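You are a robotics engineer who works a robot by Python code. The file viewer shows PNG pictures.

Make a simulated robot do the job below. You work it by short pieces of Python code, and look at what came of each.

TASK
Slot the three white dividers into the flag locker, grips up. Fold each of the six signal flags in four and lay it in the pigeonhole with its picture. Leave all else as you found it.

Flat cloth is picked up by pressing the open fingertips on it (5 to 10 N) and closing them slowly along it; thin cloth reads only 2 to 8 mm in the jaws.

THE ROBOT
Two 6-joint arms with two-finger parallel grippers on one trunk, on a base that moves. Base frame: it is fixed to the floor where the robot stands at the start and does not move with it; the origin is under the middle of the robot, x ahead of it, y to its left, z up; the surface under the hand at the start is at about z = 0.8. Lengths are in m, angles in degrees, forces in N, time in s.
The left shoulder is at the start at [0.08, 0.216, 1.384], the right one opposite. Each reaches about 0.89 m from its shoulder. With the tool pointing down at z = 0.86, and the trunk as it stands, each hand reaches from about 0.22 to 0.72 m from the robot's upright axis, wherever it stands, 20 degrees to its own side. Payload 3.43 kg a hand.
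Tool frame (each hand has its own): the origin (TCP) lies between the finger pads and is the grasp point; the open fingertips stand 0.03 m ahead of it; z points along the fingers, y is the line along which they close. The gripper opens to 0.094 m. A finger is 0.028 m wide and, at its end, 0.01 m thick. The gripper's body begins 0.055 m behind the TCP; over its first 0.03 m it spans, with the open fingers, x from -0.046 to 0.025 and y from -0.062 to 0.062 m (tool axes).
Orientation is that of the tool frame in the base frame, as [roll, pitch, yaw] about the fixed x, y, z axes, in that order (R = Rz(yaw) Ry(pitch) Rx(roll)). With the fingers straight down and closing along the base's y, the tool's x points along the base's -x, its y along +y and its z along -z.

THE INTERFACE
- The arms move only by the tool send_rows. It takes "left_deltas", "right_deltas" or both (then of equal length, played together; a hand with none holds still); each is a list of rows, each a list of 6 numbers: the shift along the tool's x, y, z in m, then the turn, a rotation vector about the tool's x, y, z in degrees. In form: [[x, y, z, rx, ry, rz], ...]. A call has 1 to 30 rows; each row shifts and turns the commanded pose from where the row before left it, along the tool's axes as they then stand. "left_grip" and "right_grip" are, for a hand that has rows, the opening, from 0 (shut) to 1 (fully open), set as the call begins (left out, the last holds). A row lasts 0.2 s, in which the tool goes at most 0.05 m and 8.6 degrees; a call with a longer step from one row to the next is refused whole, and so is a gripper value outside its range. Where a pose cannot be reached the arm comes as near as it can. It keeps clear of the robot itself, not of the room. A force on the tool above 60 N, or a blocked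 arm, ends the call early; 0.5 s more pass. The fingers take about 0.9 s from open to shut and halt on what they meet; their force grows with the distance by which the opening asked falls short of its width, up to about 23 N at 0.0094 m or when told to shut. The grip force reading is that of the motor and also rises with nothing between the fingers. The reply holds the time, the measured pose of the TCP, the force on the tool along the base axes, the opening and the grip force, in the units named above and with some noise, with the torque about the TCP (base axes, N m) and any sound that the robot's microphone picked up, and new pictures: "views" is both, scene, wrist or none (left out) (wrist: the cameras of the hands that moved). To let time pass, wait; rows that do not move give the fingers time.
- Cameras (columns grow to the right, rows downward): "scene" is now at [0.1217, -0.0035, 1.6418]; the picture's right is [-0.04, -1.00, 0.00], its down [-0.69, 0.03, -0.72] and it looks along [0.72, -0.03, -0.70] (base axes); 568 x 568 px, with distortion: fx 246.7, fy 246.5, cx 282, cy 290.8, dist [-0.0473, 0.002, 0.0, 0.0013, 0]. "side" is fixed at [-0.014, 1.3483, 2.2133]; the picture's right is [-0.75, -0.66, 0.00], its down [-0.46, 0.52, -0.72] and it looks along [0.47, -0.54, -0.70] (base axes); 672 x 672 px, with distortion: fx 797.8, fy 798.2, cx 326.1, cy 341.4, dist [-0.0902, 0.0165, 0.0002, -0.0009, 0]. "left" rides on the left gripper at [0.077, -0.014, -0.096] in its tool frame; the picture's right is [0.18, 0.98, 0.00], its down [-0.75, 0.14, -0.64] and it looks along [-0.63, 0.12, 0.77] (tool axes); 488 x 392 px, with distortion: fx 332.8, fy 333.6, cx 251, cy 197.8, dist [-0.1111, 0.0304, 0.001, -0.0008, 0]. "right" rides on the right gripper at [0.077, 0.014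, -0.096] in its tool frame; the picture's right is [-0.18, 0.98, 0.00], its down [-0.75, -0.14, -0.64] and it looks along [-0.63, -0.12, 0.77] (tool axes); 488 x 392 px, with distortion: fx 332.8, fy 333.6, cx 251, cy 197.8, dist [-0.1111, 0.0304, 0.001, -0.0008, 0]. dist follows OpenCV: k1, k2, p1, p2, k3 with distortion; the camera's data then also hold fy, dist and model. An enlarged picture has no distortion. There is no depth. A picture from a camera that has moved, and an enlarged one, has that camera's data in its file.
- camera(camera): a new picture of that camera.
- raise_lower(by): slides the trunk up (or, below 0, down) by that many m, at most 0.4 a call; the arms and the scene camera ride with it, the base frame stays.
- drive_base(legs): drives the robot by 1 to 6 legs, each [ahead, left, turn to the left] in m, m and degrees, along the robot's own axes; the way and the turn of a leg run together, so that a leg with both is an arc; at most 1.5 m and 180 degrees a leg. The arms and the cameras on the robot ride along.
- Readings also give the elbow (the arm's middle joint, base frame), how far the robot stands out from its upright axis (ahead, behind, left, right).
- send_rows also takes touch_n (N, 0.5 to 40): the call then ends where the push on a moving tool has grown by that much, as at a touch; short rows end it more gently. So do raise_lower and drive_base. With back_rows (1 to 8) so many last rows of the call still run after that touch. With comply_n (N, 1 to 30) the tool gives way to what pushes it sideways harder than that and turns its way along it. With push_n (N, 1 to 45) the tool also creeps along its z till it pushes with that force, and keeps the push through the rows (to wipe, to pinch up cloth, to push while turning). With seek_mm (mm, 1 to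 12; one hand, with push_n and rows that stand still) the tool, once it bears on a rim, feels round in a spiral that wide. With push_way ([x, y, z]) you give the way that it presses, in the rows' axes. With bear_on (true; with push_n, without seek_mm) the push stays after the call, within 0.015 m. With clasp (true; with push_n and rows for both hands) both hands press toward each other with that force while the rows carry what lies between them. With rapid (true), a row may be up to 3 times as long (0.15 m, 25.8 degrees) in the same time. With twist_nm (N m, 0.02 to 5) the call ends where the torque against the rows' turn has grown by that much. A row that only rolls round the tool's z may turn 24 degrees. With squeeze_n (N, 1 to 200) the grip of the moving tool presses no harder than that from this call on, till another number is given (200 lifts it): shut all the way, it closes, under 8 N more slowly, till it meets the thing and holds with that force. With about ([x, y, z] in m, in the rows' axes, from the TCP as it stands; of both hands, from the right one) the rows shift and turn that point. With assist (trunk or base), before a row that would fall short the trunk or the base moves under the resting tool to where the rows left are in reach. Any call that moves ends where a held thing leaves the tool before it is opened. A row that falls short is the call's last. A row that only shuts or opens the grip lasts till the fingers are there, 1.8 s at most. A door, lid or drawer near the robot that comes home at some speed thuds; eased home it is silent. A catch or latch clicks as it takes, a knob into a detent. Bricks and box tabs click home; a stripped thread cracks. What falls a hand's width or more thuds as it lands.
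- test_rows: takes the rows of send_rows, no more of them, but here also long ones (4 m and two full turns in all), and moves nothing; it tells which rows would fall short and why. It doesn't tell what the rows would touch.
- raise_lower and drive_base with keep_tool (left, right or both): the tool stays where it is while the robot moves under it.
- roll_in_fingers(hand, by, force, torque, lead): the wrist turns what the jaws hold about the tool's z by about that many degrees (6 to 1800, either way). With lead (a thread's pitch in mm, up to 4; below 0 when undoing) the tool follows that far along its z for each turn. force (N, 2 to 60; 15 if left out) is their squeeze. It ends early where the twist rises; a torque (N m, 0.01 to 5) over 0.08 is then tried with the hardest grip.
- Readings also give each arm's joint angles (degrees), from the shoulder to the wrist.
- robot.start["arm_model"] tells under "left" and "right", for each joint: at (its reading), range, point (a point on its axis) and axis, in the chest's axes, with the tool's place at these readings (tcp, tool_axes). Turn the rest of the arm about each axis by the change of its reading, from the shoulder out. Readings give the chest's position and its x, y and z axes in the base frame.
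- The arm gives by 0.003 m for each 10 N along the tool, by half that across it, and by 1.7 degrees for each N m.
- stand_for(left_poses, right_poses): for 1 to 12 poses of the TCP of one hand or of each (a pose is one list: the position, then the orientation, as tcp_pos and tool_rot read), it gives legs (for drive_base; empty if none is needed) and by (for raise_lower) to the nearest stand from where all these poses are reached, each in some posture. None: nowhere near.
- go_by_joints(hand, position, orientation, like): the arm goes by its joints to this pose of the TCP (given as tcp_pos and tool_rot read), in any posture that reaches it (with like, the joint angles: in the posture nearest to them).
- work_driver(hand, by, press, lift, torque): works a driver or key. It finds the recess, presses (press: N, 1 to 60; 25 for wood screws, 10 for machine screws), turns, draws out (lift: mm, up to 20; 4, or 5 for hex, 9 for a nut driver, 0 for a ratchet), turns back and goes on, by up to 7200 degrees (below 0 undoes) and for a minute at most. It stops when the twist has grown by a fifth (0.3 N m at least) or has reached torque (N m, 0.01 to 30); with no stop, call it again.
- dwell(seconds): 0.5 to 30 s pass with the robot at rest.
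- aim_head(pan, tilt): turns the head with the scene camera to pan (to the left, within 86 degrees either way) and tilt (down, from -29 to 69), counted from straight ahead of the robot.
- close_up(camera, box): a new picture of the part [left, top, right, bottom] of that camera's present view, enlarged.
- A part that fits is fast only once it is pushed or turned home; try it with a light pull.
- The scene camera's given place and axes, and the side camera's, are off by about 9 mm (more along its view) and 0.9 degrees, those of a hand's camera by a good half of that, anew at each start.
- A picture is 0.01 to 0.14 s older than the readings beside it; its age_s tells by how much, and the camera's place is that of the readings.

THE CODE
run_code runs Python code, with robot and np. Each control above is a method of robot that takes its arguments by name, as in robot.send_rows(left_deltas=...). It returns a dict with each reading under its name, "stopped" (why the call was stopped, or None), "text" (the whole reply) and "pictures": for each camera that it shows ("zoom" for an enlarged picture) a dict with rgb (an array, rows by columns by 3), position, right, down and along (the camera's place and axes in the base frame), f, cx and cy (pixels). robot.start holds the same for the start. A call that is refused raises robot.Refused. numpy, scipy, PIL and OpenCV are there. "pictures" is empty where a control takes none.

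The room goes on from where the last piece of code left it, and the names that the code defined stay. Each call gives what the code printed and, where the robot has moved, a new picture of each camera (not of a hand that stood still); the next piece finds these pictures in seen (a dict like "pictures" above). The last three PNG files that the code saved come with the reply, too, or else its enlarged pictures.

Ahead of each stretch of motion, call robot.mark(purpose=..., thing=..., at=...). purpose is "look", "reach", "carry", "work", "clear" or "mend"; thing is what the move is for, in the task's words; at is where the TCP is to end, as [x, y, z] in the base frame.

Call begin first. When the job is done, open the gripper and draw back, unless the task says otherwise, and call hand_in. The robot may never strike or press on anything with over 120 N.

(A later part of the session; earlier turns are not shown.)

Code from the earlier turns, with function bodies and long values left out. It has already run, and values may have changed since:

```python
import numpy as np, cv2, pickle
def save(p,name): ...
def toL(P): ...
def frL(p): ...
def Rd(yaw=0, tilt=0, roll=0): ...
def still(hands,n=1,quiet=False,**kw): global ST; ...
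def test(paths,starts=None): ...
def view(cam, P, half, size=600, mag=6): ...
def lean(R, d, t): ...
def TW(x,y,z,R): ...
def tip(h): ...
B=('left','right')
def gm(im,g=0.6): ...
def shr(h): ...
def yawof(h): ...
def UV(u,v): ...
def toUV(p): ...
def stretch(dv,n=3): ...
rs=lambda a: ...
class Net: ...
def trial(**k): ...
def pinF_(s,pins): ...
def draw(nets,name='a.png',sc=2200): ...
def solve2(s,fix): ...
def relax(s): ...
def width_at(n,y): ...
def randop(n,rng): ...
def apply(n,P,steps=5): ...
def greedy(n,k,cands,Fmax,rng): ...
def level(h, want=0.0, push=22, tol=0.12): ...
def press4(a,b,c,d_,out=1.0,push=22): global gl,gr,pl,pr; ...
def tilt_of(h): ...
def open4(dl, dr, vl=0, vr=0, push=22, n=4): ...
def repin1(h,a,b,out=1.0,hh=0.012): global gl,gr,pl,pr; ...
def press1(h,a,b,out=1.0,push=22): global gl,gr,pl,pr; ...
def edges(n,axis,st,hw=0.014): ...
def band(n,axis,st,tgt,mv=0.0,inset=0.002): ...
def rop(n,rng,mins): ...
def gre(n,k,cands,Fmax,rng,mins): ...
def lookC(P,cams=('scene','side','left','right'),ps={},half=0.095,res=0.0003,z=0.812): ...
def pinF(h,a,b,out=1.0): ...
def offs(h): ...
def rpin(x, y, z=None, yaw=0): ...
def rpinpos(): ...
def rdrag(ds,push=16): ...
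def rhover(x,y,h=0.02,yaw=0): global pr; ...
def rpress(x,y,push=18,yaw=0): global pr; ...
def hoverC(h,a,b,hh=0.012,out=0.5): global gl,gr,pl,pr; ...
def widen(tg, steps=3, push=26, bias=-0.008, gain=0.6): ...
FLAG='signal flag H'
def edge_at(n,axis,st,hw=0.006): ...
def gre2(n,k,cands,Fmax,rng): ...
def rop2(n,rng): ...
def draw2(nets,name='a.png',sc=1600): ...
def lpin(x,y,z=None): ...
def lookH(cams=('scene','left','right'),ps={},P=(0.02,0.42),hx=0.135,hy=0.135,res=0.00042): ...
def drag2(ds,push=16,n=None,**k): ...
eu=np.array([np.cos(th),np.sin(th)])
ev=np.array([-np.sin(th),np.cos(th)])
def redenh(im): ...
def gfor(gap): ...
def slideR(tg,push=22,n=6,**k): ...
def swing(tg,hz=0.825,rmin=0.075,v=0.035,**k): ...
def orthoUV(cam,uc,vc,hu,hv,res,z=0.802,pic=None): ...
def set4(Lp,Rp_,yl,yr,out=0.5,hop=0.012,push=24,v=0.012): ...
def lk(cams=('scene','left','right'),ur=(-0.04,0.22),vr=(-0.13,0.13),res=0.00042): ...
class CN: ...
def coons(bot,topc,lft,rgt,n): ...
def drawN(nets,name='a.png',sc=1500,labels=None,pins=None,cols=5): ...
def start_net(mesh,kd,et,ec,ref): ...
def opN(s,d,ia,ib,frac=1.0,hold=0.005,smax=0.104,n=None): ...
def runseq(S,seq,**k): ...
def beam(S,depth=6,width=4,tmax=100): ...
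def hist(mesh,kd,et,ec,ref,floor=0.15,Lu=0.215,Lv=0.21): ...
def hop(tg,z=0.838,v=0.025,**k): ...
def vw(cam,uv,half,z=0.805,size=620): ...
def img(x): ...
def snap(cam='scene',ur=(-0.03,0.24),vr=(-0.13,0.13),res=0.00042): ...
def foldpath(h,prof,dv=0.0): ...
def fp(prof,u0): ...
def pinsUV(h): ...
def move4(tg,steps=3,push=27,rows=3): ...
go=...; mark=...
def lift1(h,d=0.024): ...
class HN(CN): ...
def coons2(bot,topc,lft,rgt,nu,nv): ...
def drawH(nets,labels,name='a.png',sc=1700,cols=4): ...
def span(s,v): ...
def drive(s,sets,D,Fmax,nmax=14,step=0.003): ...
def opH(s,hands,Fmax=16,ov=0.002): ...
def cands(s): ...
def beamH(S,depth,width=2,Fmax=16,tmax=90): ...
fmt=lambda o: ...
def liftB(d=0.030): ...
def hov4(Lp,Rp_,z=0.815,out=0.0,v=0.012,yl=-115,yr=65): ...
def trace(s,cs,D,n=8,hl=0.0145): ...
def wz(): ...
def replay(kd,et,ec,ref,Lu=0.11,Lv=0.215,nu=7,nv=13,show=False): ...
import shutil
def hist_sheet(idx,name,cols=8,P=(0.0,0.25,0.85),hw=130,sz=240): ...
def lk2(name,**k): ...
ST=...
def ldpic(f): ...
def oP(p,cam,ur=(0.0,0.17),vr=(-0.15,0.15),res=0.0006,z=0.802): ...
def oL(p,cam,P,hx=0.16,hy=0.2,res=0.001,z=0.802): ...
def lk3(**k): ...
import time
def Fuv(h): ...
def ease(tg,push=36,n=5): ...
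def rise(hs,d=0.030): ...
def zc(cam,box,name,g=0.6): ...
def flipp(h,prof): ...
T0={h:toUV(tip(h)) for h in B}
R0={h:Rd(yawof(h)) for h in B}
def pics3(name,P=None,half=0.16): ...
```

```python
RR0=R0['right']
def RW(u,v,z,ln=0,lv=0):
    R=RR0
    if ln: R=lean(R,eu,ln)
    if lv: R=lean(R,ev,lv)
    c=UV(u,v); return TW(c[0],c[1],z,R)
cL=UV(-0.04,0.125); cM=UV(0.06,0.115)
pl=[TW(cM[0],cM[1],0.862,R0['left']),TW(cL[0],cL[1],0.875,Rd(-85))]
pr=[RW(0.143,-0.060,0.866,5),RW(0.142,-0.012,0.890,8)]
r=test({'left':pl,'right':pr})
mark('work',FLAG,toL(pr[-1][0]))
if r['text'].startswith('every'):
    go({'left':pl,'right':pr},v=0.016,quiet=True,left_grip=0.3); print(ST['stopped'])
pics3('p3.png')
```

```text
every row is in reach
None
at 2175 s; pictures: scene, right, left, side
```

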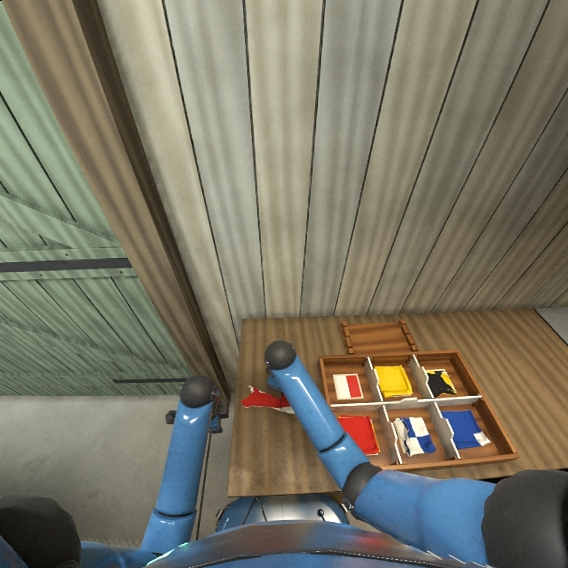

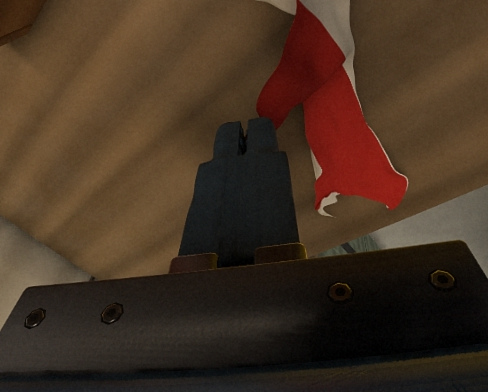

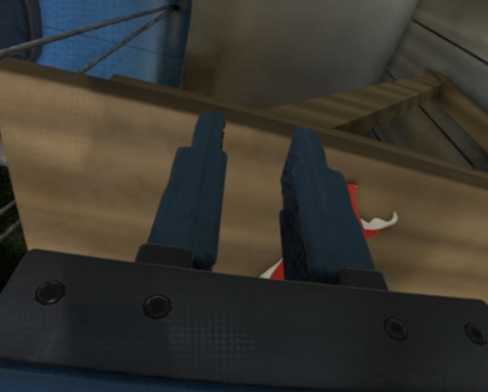

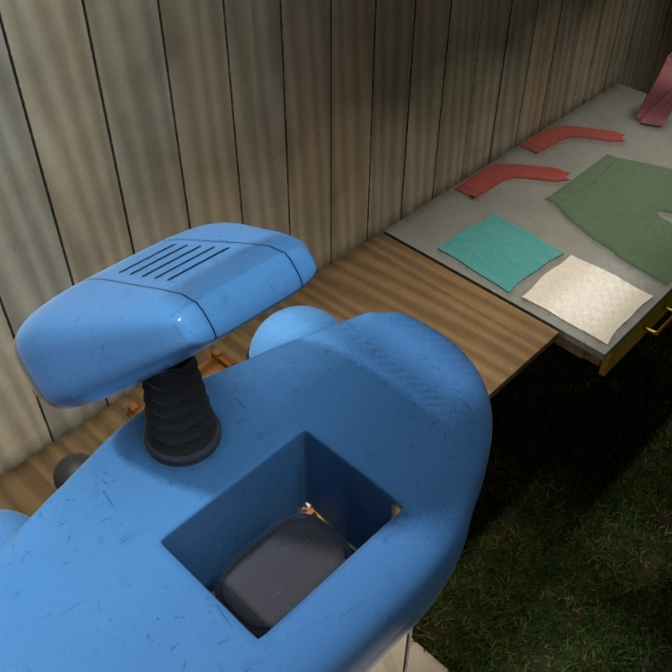

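View /workdir/runs/start0/p3.png

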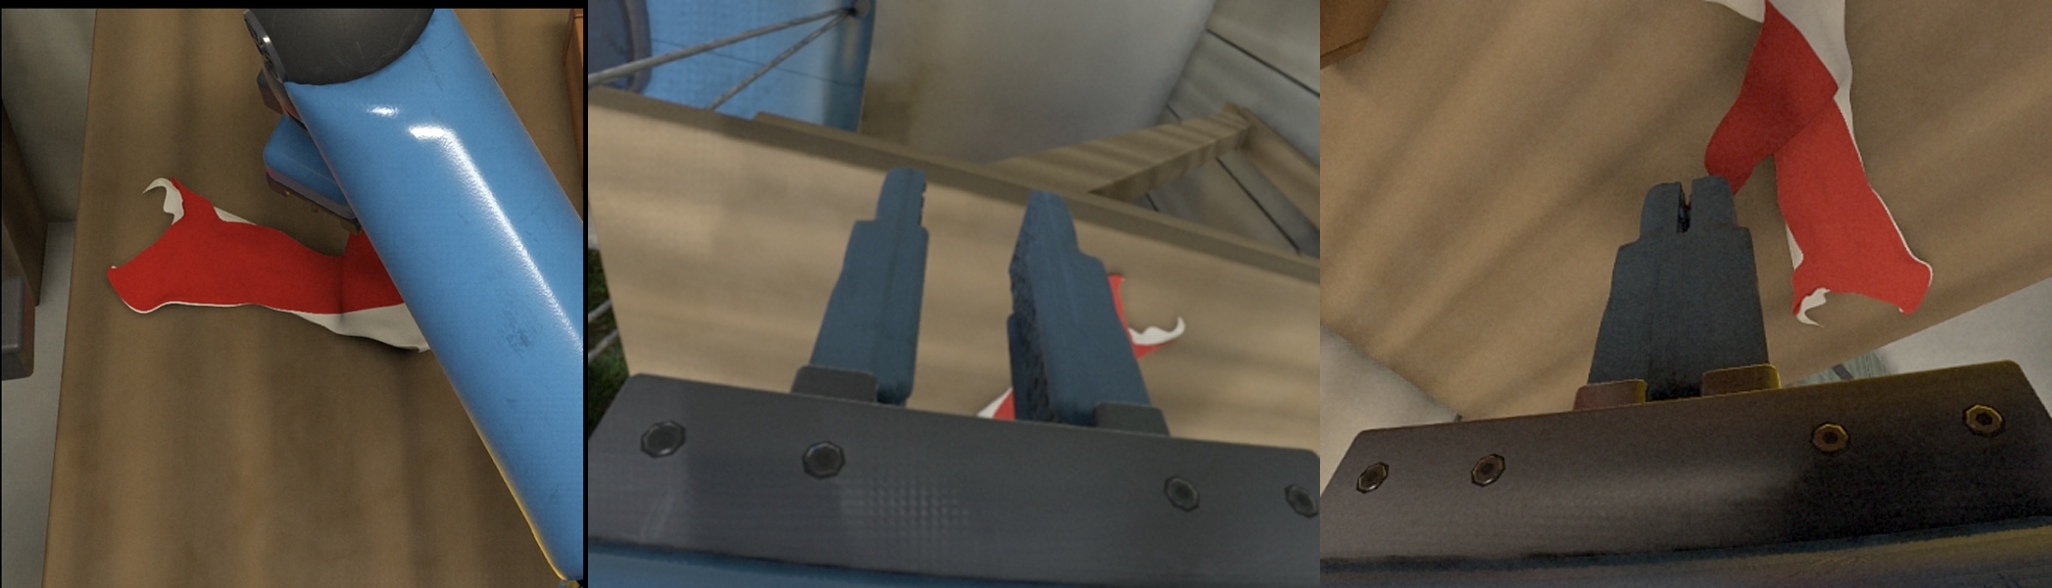

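```python
lk3(ur=(0.0,0.18),vr=(-0.11,0.14),res=0.00038,cams=('scene','left','right'))
```

```text
at 2175 s; pictures: w35.png
```

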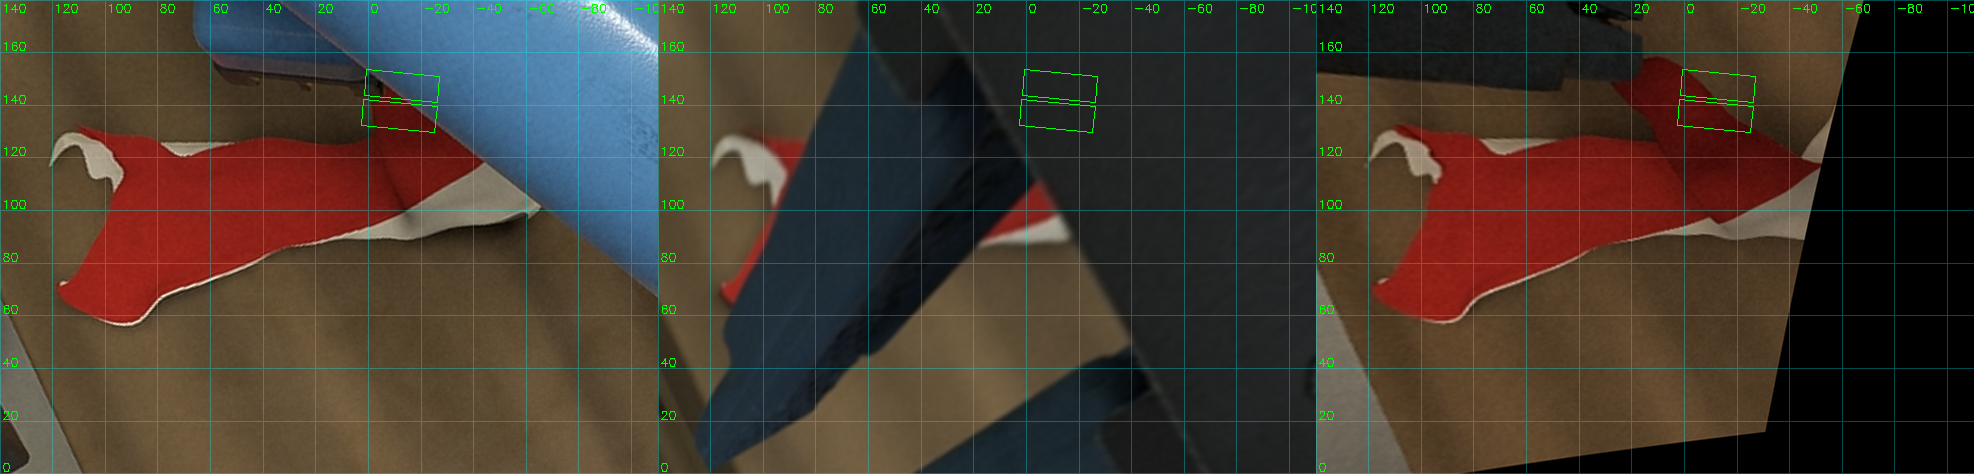

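View /workdir/runs/start0/w35.png

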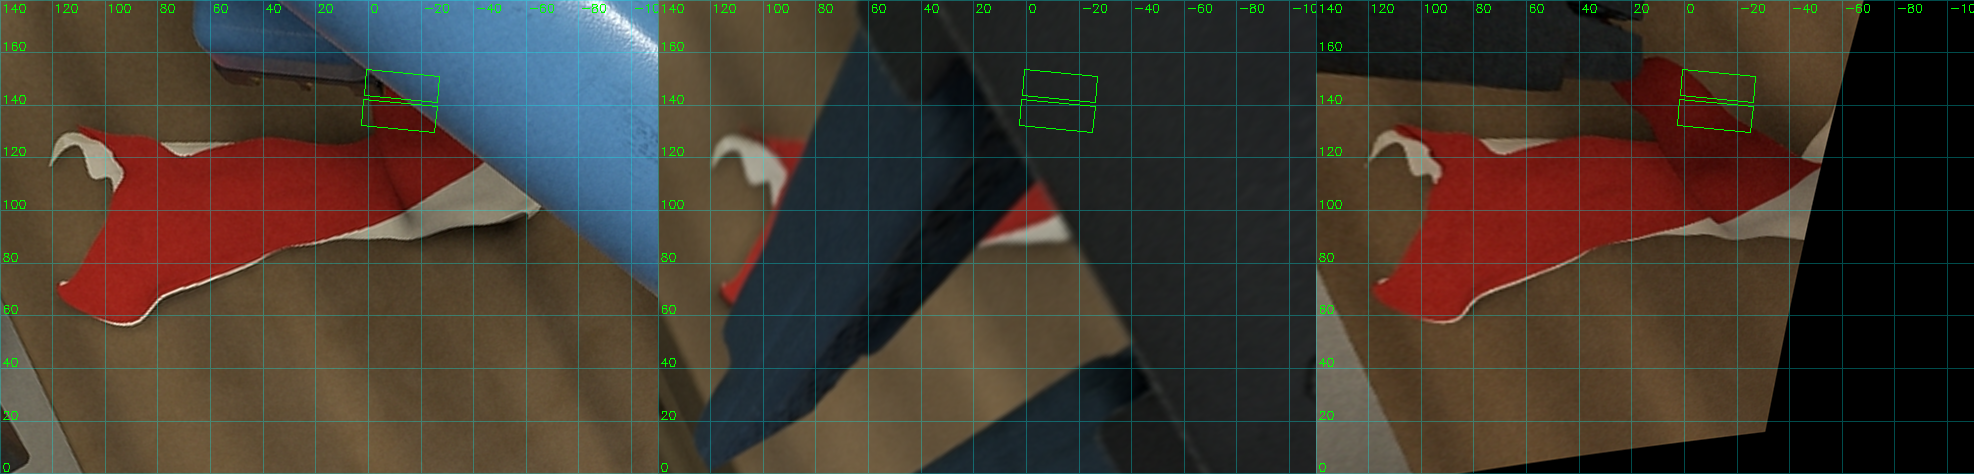

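```python
pr=[RW(0.128,-0.040,0.888,8),RW(0.112,-0.066,0.880,7)]
mark('mend',FLAG,toL(pr[-1][0]))
go({'right':pr},v=0.014,quiet=True); print(ST['stopped'])
pics3('p4.png'); lk3(ur=(0.0,0.19),vr=(-0.12,0.14),res=0.00038,cams=('scene','right'))
```

```text
None
at 2177 s; pictures: scene, right, side, w36.png
```

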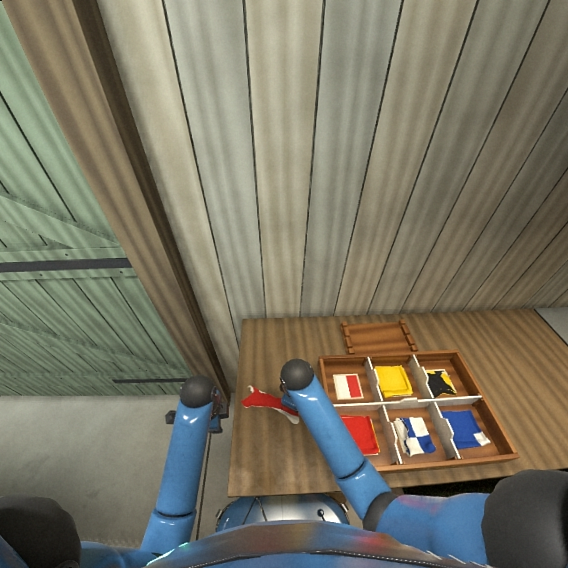

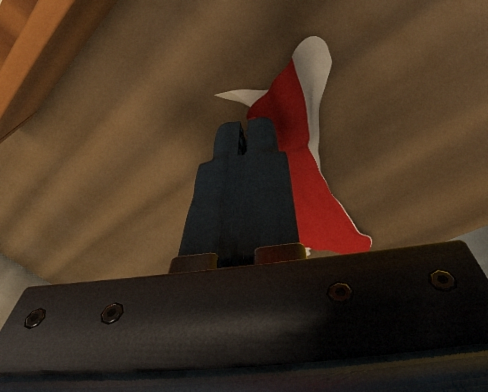

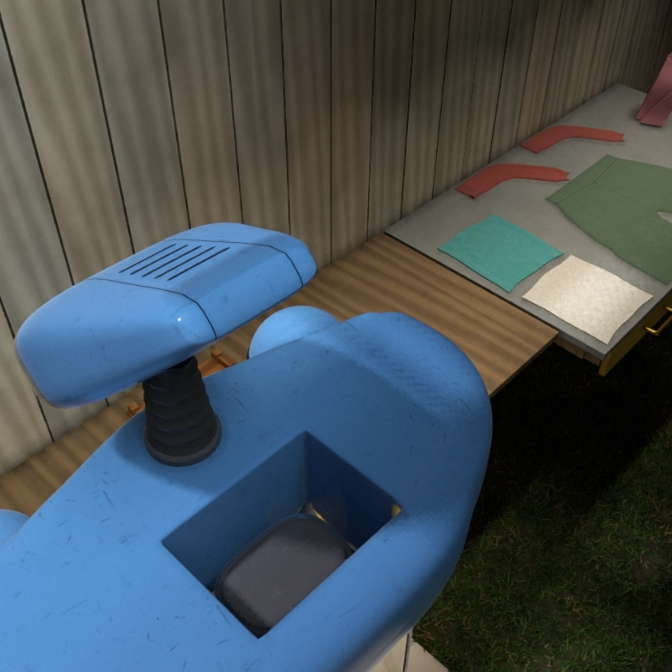

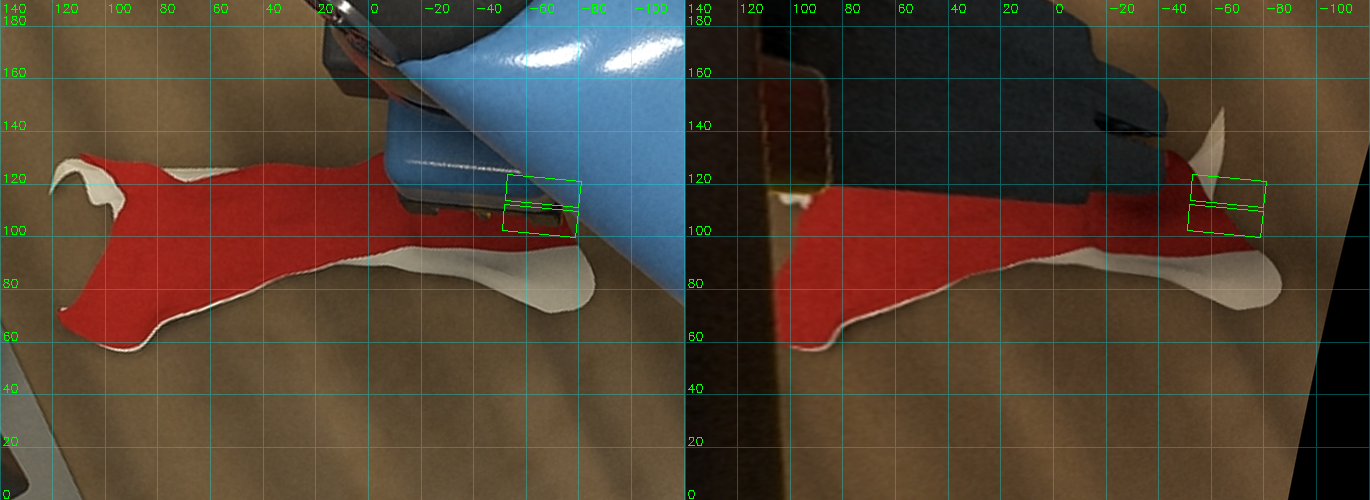

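```python
pr=[RW(0.116,-0.074,0.855,3),RW(0.126,-0.078,0.825,0),RW(0.134,-0.078,0.806,0)]
mark('mend',FLAG,toL(pr[-1][0]))
go({'right':pr},v=0.012,quiet=True,pad=1); print(ST['stopped'],ST['right_ft_force'])
still(['right'],n=4,quiet=True,right_grip=0.17,squeeze_n=200)
mark('clear',FLAG,(*UV(0.12,-0.07),0.865))
go({'right':[RW(0.134,-0.078,0.822),RW(0.125,-0.066,0.84)]},v=0.012,quiet=True); print(ST['stopped'])
pics3('p5.png'); lk3(ur=(0.03,0.19),vr=(-0.12,0.14),res=0.00038,cams=('scene','right'))
```

```text
None [0.0, 0.0, 0.3]
None
at 2181 s; pictures: scene, right, side, w37.png
```

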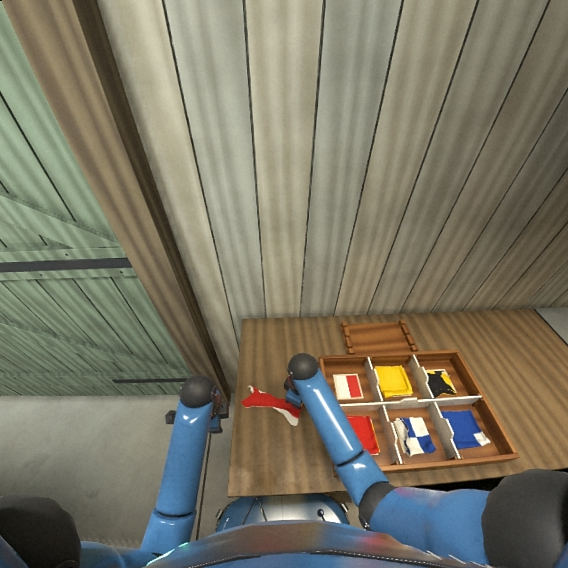

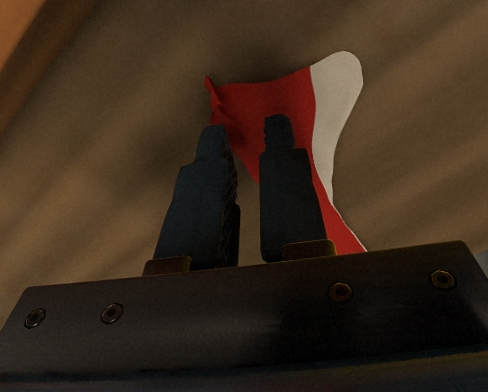

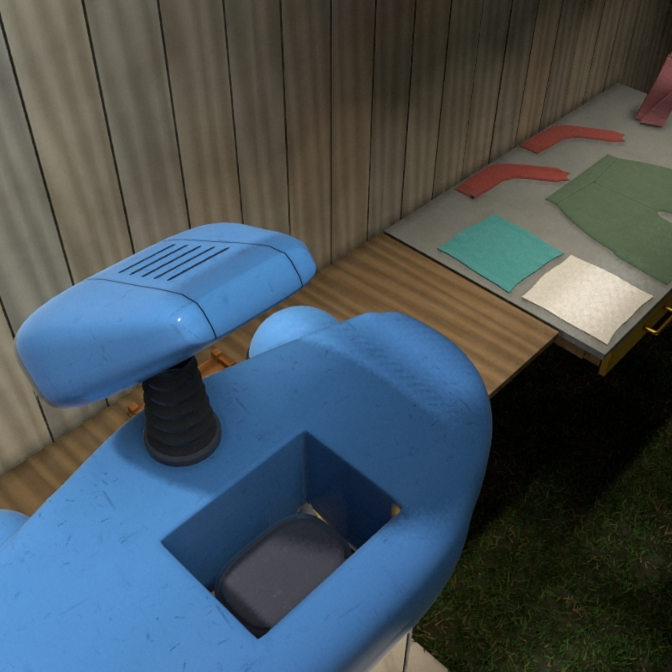

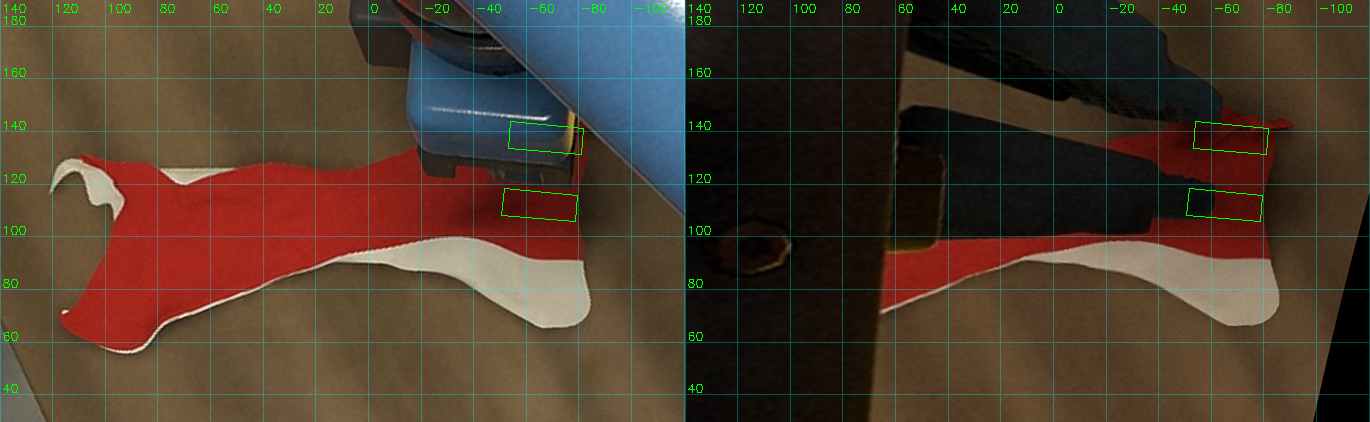

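```python
import os; print(os.cpu_count())
try:
    import numba; print(numba.__version__)
except Exception as e: print(e)
print(shutil.which('gcc'),shutil.which('cc'))
```

```text
2
No module named 'numba'
None None
at 2181 s; pictures: none, as the robot has not moved
```

```python
class TN:
    def __init__(s,P,kd=0.3,et=0.1,ec=0.02,kn=0.0,Lu=0.125,Lv=0.25,fr=0.002,kc=1.0):
        nu,nv=P.shape[:2]; s.nu,s.nv=nu,nv; s.P=P.reshape(-1,2).copy(); I=np.arange(nu*nv).reshape(nu,nv); s.I=I; s.Lu,s.Lv=Lu,Lv
        X0=np.stack(np.meshgrid(np.linspace(0,Lu,nu),np.linspace(0,Lv,nv),indexing='ij'),-1).reshape(-1,2)
        pr=lambda a,b:np.stack([a.ravel(),b.ravel()],1)
        E=[pr(I[:-1],I[1:]),pr(I[:,:-1],I[:,1:])]; k=[np.ones(len(E[0])),np.ones(len(E[1]))]; s.ns=len(E[0])+len(E[1])
        for e in (pr(I[:-1,:-1],I[1:,1:]),pr(I[:-1,1:],I[1:,:-1])): E.append(e); k.append(np.full(len(e),kd))
        if kn:
            for e in (pr(I[:-2,:-1],I[2:,1:]),pr(I[:-2,1:],I[2:,:-1]),pr(I[:-1,:-2],I[1:,2:]),pr(I[:-1,2:],I[1:,:-2])): E.append(e); k.append(np.full(len(e),kn))
        s.E=np.vstack(E); s.k=np.concatenate(k); s.L0=np.linalg.norm(X0[s.E[:,0]]-X0[s.E[:,1]],axis=1)
        s.A=np.zeros((len(s.E),nu*nv)); s.A[np.arange(len(s.E)),s.E[:,1]]=1; s.A[np.arange(len(s.E)),s.E[:,0]]=-1
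        s.l0=np.minimum(s.len(s.P),s.L0); s.et,s.ec,s.fr,s.kc=et,ec,fr,kc
    def len(s,P): return np.linalg.norm(s.A@P,axis=1)
    def copy(s):
        import copy; c=copy.copy(s); c.P=s.P.copy(); c.l0=s.l0.copy(); return c
    def G(s): return s.P.reshape(s.nu,s.nv,2)
    def area(s):
        G=s.G(); a=G[1:,1:]-G[:-1,:-1]; b=G[:-1,1:]-G[1:,:-1]; return 0.5*(a[...,0]*b[...,1]-a[...,1]*b[...,0]).sum()*1e4
    def solve(s,fix,it=12):
        N=len(s.P); free=np.ones(N,bool); free[fix]=False; P0=s.P.copy(); P=P0.copy(); kk=s.k/s.L0; hi=s.et*s.L0; lo=-s.ec*s.L0; cap=s.L0*(1+s.et); flo=0.12*s.L0
        def en(P):
            d=s.A@P; l=np.sqrt((d*d).sum(1)+1e-12); e=l-s.l0; c=np.clip(e,lo,hi); ov=np.maximum(l-cap,0); un=np.minimum(l-flo,0); dp=P-P0; r=np.sqrt((dp*dp).sum(1)+2.5e-7)
            return (kk*(c*(e-0.5*c)+0.5*s.kc*ov*ov+0.5*un*un)).sum()+s.fr*s.et*r.sum(),d,l,e,kk*(c+s.kc*ov+un),ov,un,dp,r
        E0,d,l,e,F,ov,un,dp,r=en(P); idx=np.where(np.repeat(free,2))[0]
        for _ in range(it):
            n=d/l[:,None]; g=s.A.T@(n*F[:,None])+s.fr*s.et*dp/r[:,None]
            kt=kk*(np.where(e>hi,hi/np.maximum(e,1e-9)*0.15,np.where(e<lo,lo/np.minimum(e,-1e-9)*0.15,1.0))+s.kc*(ov>0)+(un<0)); kg=np.maximum(F/l,0)
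            H=np.zeros((N,2,N,2))
            for a in (0,1):
                for b in range(a,2):
                    w=(kt-kg)*n[:,a]*n[:,b]+kg*(a==b); H[:,a,:,b]=H[:,b,:,a]=(s.A.T*w)@s.A
            H=H.reshape(2*N,2*N); H[np.arange(2*N),np.arange(2*N)]+=np.repeat(s.fr*s.et/r,2)+1e-3
            st=np.zeros(2*N); st[idx]=-np.linalg.solve(H[np.ix_(idx,idx)],g.ravel()[idx]); st=st.reshape(N,2); t=min(1,0.003/(np.abs(st).max()+1e-12))
            for _2 in range(8):
                o=en(P+t*st)
                if o[0]<=E0: break
                t*=0.4
            P=P+t*st; E0,d,l,e,F,ov,un,dp,r=o
            if t*np.abs(st).max()<3e-5: break
        s._F=s.A.T@(d*(F/l)[:,None]); s.P=P; s.l0=np.clip(l-np.clip(e,lo,hi),flo,s.L0)
    def pin(s,c,hl=0.0155,hw=0.0065):
        sel=np.where((np.abs(s.P[:,0]-c[0])<hw)&(np.abs(s.P[:,1]-c[1])<hl))[0]
        return sel if len(sel) else np.argsort(np.linalg.norm((s.P-np.array(c))/[hw,hl],axis=1))[:1]
    def pull(s,pins,step=0.004):
        fix=np.concatenate([p for p,_ in pins]); n=max(1,int(np.ceil(max(np.linalg.norm(d) for _,d in pins)/step)))
        for i in range(n):
            for p,d in pins: s.P[p]+=np.array(d)/n
            s.solve(fix)
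        return np.array([s._F[p].sum(0)/s.et for p,_ in pins])
    def relax(s): s.solve(np.array([],int),it=25)
def spanT(s,v):
    G=s.G(); f=lambda c:np.interp(v,np.sort(c[:,1]),c[np.argsort(c[:,1]),0]); return f(G[0]),f(G[-1])
# data 1: widening the middle
P1=coons2([(40,-92),(47,-80),(61,-60),(69,-40),(71,-16),(66,8),(57,30),(47,52),(40,72),(42,86),(50,97)],[(135,-108),(126,-87),(116,-66),(110,-43),(108,-18),(110,7),(116,30),(112,50),(117,64),(122,75),(132,88)],
 [(50,97),(62,90),(76,80),(92,74),(110,72),(132,88)],[(40,-92),(56,-90),(75,-93),(95,-94),(115,-99),(135,-108)],6,11)
P2=coons2([(45,-70),(58,-58),(64,-42),(65,-22),(68,0),(68,20),(57,42),(47,60),(40,77),(42,90),(51,102)],[(128,-102),(119,-80),(113,-58),(122,-42),(117,-22),(113,0),(118,25),(118,48),(123,66),(127,78),(134,91)],
 [(51,102),(64,96),(78,84),(95,77),(114,78),(134,91)],[(45,-70),(62,-63),(76,-70),(92,-73),(108,-84),(128,-102)],6,11)
def ev1(**k):
    s=TN(P1,**k); c=[(0.0478,0.083),(0.121,0.076),(0.0755,-0.026),(0.1035,-0.0285)]; S=[s.pin(x) for x in c]
    t1=[c[0],c[1],(0.0636,-0.022),(0.111,-0.0264)]; t2=[(0.042,0.092),(0.129,0.084),(0.0476,-0.021),(0.114,-0.027)]
    s.pull([(p,np.subtract(b,a)) for p,a,b in zip(S,c,t1)]); G=s.G(); o=[G[2:4,0,1].mean(),G[0,0,1],G[-1,0,1]]
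    s.pull([(p,np.subtract(b,a)) for p,a,b in zip(S,t1,t2)]); G=s.G(); o+=[G[2:4,0,1].mean(),G[0,0,1],*spanT(s,0.015)]
    s=TN(P2,**k); c=[(0.047,0.087),(0.1195,0.0795),(0.0545,-0.063),(0.1165,-0.071)]; S=[s.pin(x) for x in c]
    t1=[(0.0445,0.0915),(0.125,0.0835),(0.044,-0.077),(0.122,-0.087)]; t2=[(0.041,0.101),(0.1285,0.092),(0.038,-0.094),(0.124,-0.105)]
    F1=s.pull([(p,np.subtract(b,a)) for p,a,b in zip(S,c,t1)]); o+=[*spanT(s,0.0)]
    F2=s.pull([(p,np.subtract(b,a)) for p,a,b in zip(S,t1,t2)]); o+=[*spanT(s,0.0)]
    return np.array(o)*1e3,F1[:2,1].sum(),F2[:2,1].sum()
obs=np.array([-77,-85,-100,-69,-78,57,109,68,110,66,106]); print(obs)
t0=time.time(); res=[]
for kd in (0.1,0.3,1.0):
    for kn in (0,0.1,0.4):
        for ec in (0.005,0.03,0.1):
            o,f1,f2=ev1(kd=kd,kn=kn,ec=ec); res.append((np.sqrt(((o-obs)**2).mean()),kd,kn,ec,o.round(0),round(f1,1),round(f2,1)))
for r_ in sorted(res,key=lambda x:x[0]): print('%.1f'%r_[0],*r_[1:])
print(time.time()-t0)
```

```text
[ -77  -85 -100  -69  -78   57  109   68  110   66  106]
4.9 1.0 0 0.005 [-84. -91. -93. -71. -81.  55. 109.  71. 114.  73. 112.] 6.6 12.3
5.4 0.3 0 0.005 [-85. -92. -93. -73. -77.  55. 109.  67. 116.  67. 117.] 4.6 8.0
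5.5 1.0 0.1 0.005 [-84. -91. -92. -70. -86.  56. 108.  72. 114.  73. 112.] 7.3 14.0
5.6 0.1 0.4 0.005 [-86. -88. -97. -75. -87.  57. 106.  70. 116.  71. 115.] 6.6 13.0
5.6 0.3 0.1 0.005 [-85. -91. -93. -72. -85.  55. 108.  69. 116.  69. 116.] 5.3 9.7
5.7 0.3 0.4 0.005 [-85. -89. -93. -73. -86.  56. 107.  71. 116.  72. 114.] 7.2 14.4
5.9 1.0 0.4 0.005 [-84. -90. -90. -70. -86.  56. 107.  72. 115.  74. 112.] 9.3 18.7
6.4 0.1 0.1 0.005 [-87. -91. -98. -77. -88.  56. 108.  68. 116.  67. 117.] 4.7 8.3
6.4 0.1 0 0.005 [ -88.  -90. -103.  -77.  -85.   55.  109.   64.  116.   64.  118.] 4.0 6.7
7.0 1.0 0 0.03 [ -87.  -91. -101.  -79.  -89.   55.  110.   70.  116.   71.  116.] 6.7 12.6
7.3 1.0 0.1 0.03 [ -88.  -91. -103.  -81.  -89.   55.  109.   71.  116.   71.  115.] 7.4 14.3
7.7 1.0 0.4 0.03 [ -88.  -91. -104.  -83.  -87.   56.  108.   72.  116.   72.  115.] 9.5 19.2
7.9 0.3 0 0.03 [ -89.  -89. -106.  -84.  -87.   55.  110.   67.  116.   67.  118.] 4.6 8.0
7.9 0.3 0.1 0.03 [ -89.  -90. -106.  -84.  -88.   55.  109.   69.  116.   69.  118.] 5.3 9.7
8.1 0.1 0.1 0.03 [ -89.  -90. -106.  -84.  -89.   56.  109.   67.  116.   67.  118.] 4.7 8.4
8.1 0.3 0.4 0.03 [ -89.  -90. -106.  -84.  -88.   56.  108.   70.  116.   70.  117.] 7.4 14.6
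8.1 0.1 0.4 0.03 [ -89.  -90. -106.  -84.  -89.   56.  108.   70.  116.   70.  117.] 6.7 13.1
8.3 0.1 0 0.03 [ -89.  -89. -106.  -85.  -88.   55.  110.   64.  116.   64.  118.] 4.0 6.7
8.4 0.3 0 0.1 [ -89.  -90. -107.  -86.  -88.   55.  111.   67.  116.   67.  118.] 4.6 8.0
8.4 0.1 0 0.1 [ -89.  -89. -106.  -86.  -87.   55.  110.   64.  116.   64.  118.] 4.0 6.7
8.5 0.1 0.1 0.1 [ -89.  -90. -107.  -86.  -89.   55.  110.   67.  116.   67.  118.] 4.7 8.4
8.6 0.3 0.1 0.1 [ -89.  -90. -107.  -86.  -89.   55.  110.   69.  116.   69.  118.] 5.4 9.8
8.6 1.0 0 0.1 [ -89.  -91. -108.  -85.  -90.   55.  110.   70.  116.   71.  117.] 6.7 12.9
8.8 1.0 0.1 0.1 [ -89.  -91. -108.  -85.  -90.   55.  110.   71.  116.   71.  117.] 7.5 14.7
8.8 0.1 0.4 0.1 [ -89.  -90. -108.  -85.  -91.   56.  109.   70.  116.   70.  117.] 6.8 13.3
8.9 0.3 0.4 0.1 [ -89.  -90. -108.  -86.  -91.   56.  109.   71.  117.   70.  117.] 7.5 14.8
9.1 1.0 0.4 0.1 [ -89.  -91. -108.  -86.  -91.   56.  109.   72.  117.   72.  117.] 9.6 19.5
5.514092683792114
at 2181 s; pictures: none, as the robot has not moved
```

```python
res=[]
for kd in (0.5,0.7,1.0):
    for ec,fr in ((0.0005,0.0005),(0.002,0.001),(0.0005,0.003)):
        for et in (0.07,0.12):
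            o,f1,f2=ev1(kd=kd,ec=ec,fr=fr,et=et); res.append((np.sqrt(((o-obs)**2).mean()),kd,ec,fr,et,o.round(0),round(f1,1),round(f2,1)))
for r_ in sorted(res,key=lambda x:x[0])[:10]: print('%.1f'%r_[0],*r_[1:])
MP=dict(kd=0.7,ec=0.002,fr=0.001,et=0.1)
P3=coons2([(70,-82),(67,-64),(80,-42),(88,-20),(91,4),(87,28),(77,52),(68,76),(57,90),(61,104),(71,117)],[(142,-91),(147,-68),(144,-44),(137,-22),(127,0),(126,22),(128,44),(122,66),(127,82),(128,96),(131,110)],
 [(71,117),(82,108),(98,100),(112,94),(122,98),(131,110)],[(70,-82),(84,-83),(98,-80),(114,-79),(130,-82),(142,-91)],6,11)
S0=TN(P3,**MP); S0.P-=S0.P.mean(0); print(S0.area())
def opT(s,hands,Fmax=9,ov=0.003,ext=0.06):
    """hands: (v or 'L'/'R', rows, target spacing); both hands then part until a pin's force passes Fmax"""
    s=s.copy(); G=s.G(); sets=[];D=[];cs=[]
    for k_,(v,mode,gt) in enumerate(hands):
        if v in('L','R'):
            col=G[:,-1] if v=='L' else G[:,0]; sg=1 if v=='L' else -1
            c=[col[mode[0]]+np.array([0.002,sg*0.004]),col[mode[1]]+np.array([-0.002,sg*0.004])]
        else:
            a_,b_=spanT(s,v); c=[np.array([a_+ov,v]),np.array([b_-ov,v])]
        g=np.linalg.norm(c[1]-c[0])
        if g>0.106 or g<0.012: return None
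        gt=max(g,gt); dr=(c[1]-c[0])/g
        for k,sg in ((0,-1),(1,1)): sets.append(s.pin(c[k])); D.append(sg*(gt-g)/2*dr); cs.append(c[k])
    if len(hands)==2 and abs(cs[0][1]+cs[1][1]-cs[2][1]-cs[3][1])/2<0.103: return None
    al=np.concatenate(sets)
    if len(set(al))<len(al): return None
    D=np.array(D); n=max(1,int(np.ceil(np.abs(D).max()/0.004))); s.log=[0,0]
    for i in range(n):
        t=s.copy(); F=s.pull([(p,d/n) for p,d in zip(sets,D)],step=0.01)
        if np.linalg.norm(F,axis=1).max()>Fmax: s.P,s.l0=t.P,t.l0; break
        s.log[0]=(i+1)/n
    if len(hands)==2:
        for i in range(int(ext/0.005)):
            t=s.copy(); F=s.pull([(p,(0,sg*0.0025)) for p,sg in zip(sets,(1,1,-1,-1))],step=0.01)
            if np.linalg.norm(F,axis=1).max()>Fmax: s.P,s.l0=t.P,t.l0; break
            s.log[1]+=0.005
    s.aT=s.area(); s.relax(); s.P-=s.P.mean(0); return s
def candT(s):
    G=s.G(); vl=G[:,-1,1].mean(); vr=G[:,0,1].mean(); C_=[]
    for v in np.arange(-0.06,0.061,0.02): C_.append(([(v,0,0.104)],0))
    for ext in (0.02,0.06):
        for m_,gt in (((0,5),0.104),((1,4),0.08),((2,3),0.03)):
            for v in (0.0,0.02,0.04):
                C_.append(([('L',m_,gt),(vl+0.008-0.105-v,0,0.104)],ext)); C_.append(([(vr-0.008+0.105+v,0,0.104),('R',m_,gt)],ext))
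            C_.append(([('L',m_,gt),('R',m_,gt)],ext))
        for v in (-0.07,-0.053,-0.035): C_.append(([(v+0.106,0,0.104),(v,0,0.104)],ext))
    return C_
def beamT(S,depth,width=2,Fmax=9,tmax=100):
    t0=time.time(); Bm=[(S,[],[S])]
    for d_ in range(depth):
        c=[]
        for s,seq,hs in Bm:
            for o,ext in candT(s):
                r=opT(s,o,Fmax,ext=ext)
                if r is not None: c.append((r.area(),r,seq+[(o,ext,r.log)],hs+[r]))
        c.sort(key=lambda x:-x[0]); Bm=[x[1:] for x in c[:width]]
        print(d_+1,[round(x[0]) for x in c[:5]],fmt(Bm[0][1][-1][0]),Bm[0][1][-1][1:],round(time.time()-t0))
        if time.time()-t0>tmax: break
    return Bm
Bm=beamT(S0,6,width=1)
drawH(Bm[0][2],['start']+[fmt(o[0]) for o in Bm[0][1]],'m1.png')
```

```text
4.2 0.7 0.0005 0.003 0.12 [-83. -91. -99. -66. -84.  54. 108.  70. 112.  72. 112.] 5.6 9.9
4.2 0.5 0.0005 0.003 0.12 [-83. -90. -99. -67. -84.  54. 109.  69. 113.  70. 113.] 5.0 8.8
4.3 0.5 0.0005 0.003 0.07 [-82. -90. -97. -66. -82.  54. 108.  71. 114.  71. 113.] 5.8 10.8
4.4 1.0 0.0005 0.003 0.12 [-83. -91. -98. -66. -84.  55. 108.  71. 111.  74. 110.] 6.4 11.6
4.4 0.7 0.0005 0.003 0.07 [-82. -90. -97. -66. -82.  54. 108.  72. 113.  73. 112.] 6.4 12.3
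4.6 1.0 0.0005 0.003 0.07 [-82. -91. -97. -65. -82.  55. 108.  73. 112.  75. 110.] 7.4 14.6
5.0 0.5 0.0005 0.0005 0.12 [-82. -91. -89. -65. -79.  54. 109.  69. 113.  70. 113.] 5.0 8.8
5.1 0.7 0.0005 0.0005 0.12 [-81. -91. -89. -65. -80.  54. 108.  70. 112.  72. 112.] 5.6 10.0
5.3 0.5 0.002 0.001 0.12 [-83. -91. -89. -68. -80.  55. 109.  69. 114.  70. 114.] 5.0 8.7
5.4 1.0 0.0005 0.0005 0.12 [-81. -91. -89. -65. -81.  55. 108.  72. 111.  74. 110.] 6.4 11.6
102.43
1 [96, 96, 95, 95, 93] (-0.004, 0.0, 0.104) ('R', (0, 5), 0.104) (0.02, [0.7, 0.02]) 4
2 [87, 87, 85, 85, 85] (0.031, 0.0, 0.104) ('R', (0, 5), 0.104) (0.02, [0.75, 0.01]) 7
3 [85, 85, 84, 84, 81] (0.034, 0.0, 0.104) ('R', (0, 5), 0.104) (0.02, [0.4, 0]) 11
4 [80, 80, 77, 77, 76] (0.035, 0.0, 0.104) ('R', (0, 5), 0.104) (0.02, [0.2857142857142857, 0.01]) 14
5 [77, 77, 76, 76, 74] (0.035, 0.0, 0.104) ('R', (0, 5), 0.104) (0.02, [0.14285714285714285, 0.02]) 17
6 [77, 77, 75, 75, 73] (0.035, 0.0, 0.104) ('R', (0, 5), 0.104) (0.02, [0.16666666666666666, 0.015]) 20
at 2181 s; pictures: m1.png
```

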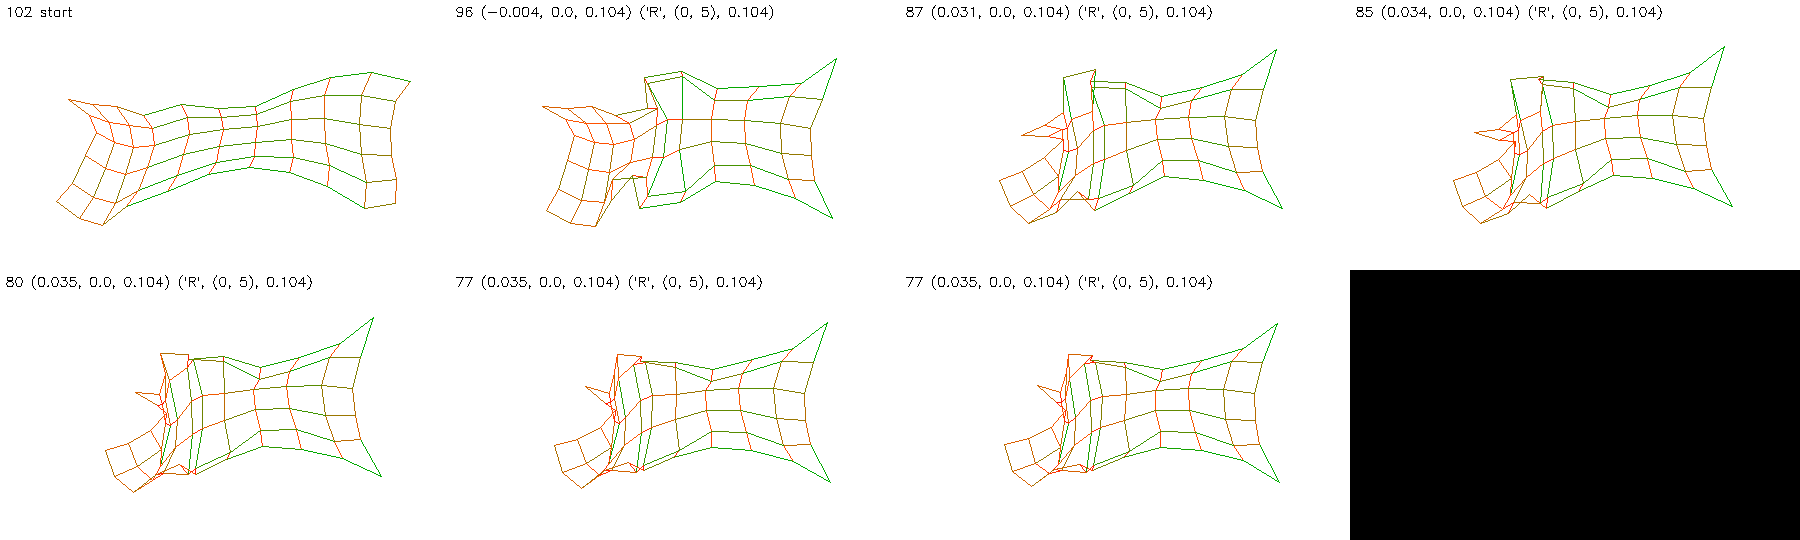

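```python
MP=dict(kd=0.7,ec=0.0005,fr=0.003,et=0.11)
from scipy.spatial import ConvexHull
def hull(s): return ConvexHull(s.P).volume*1e4
def pinR(s,c,ax,hl=0.0145,hw=0.0058):
    ax=np.array(ax)/np.linalg.norm(ax); q=s.P-np.array(c); a=q@ax; b=q@np.array([-ax[1],ax[0]])
    sel=np.where((np.abs(a)<hw)&(np.abs(b)<hl))[0]
    return sel if len(sel) else np.argsort(np.hypot(a/hw,b/hl))[:1]
def op4(s,A,Bp,gA,gB,ext,Fmax=30,mn=0.0):
    """A,Bp: the two pins of each hand; they open to gA,gB while the hands part by ext"""
    s=s.copy(); hs=[(np.array(A,float),gA)]+([(np.array(Bp,float),gB)] if Bp is not None else []); sets=[];D=[]
    dr=hs[0][0].mean(0)-hs[-1][0].mean(0); nn=np.linalg.norm(dr); dr=dr/nn if nn else dr
    if Bp is not None and nn<mn: return None
    for (c,gt),sg in zip(hs,(1,-1)):
        ax=c[1]-c[0]; g=np.linalg.norm(ax)
        if g>0.1045 or g<0.012: return None
        ax/=g
        for k,s2 in ((0,-1),(1,1)): sets.append(pinR(s,c[k],ax)); D.append(s2*(max(gt,g)-g)/2*ax+sg*dr*ext/2)
    al=np.concatenate(sets)
    if len(set(al))<len(al): return None
    D=np.array(D); n=max(1,int(np.ceil(np.linalg.norm(D,axis=1).max()/0.004))); s.fr_=0; s.Fm=0
    for i in range(n):
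        t=s.copy(); F=np.linalg.norm(s.pull([(p,d/n) for p,d in zip(sets,D)],step=0.01),axis=1).max()
        if F>Fmax: s.P,s.l0=t.P,t.l0; break
        s.fr_=(i+1)/n; s.Fm=F
    s.aT=s.area(); s.T=s.copy(); s.relax(); s.P-=s.P.mean(0); return s
def rect(a,b,n=6,m=6): return np.stack(np.meshgrid(np.linspace(-a/2,a/2,n),np.linspace(-b/2,b/2,m),indexing='ij'),-1)
def cornerop(s,along='v',ext=0.03,g=0.104,ins=(0.002,0.002),**k):
    G=s.G()
    if along=='v': A=[G[0,-1]+[ins[0],-ins[1]],G[-1,-1]+[-ins[0],-ins[1]]]; Bp=[G[0,0]+[ins[0],ins[1]],G[-1,0]+[-ins[0],ins[1]]]
    else: A=[G[-1,0]+[-ins[1],ins[0]],G[-1,-1]+[-ins[1],-ins[0]]]; Bp=[G[0,0]+[ins[1],ins[0]],G[0,-1]+[ins[1],-ins[0]]]
    return op4(s,A,Bp,g,g,ext,**k)
K=TN(rect(0.06,0.085),Lu=0.125,Lv=0.125,**MP); nets=[K];lb=['start']
for ins in ((0.002,0.0),(0.005,0.008),(0.01,0.014)):
    for ext in (0.03,0.05,0.07):
        r=cornerop(K,ext=ext,ins=ins); nets.append(r); lb.append('hull %.0f T %.0f F %.1f e%.2f %s'%(hull(r),r.aT,r.Fm,ext,ins))
drawH(nets,lb,'m2.png',cols=5)
```

```text
at 2181 s; pictures: none, as the robot has not moved
```

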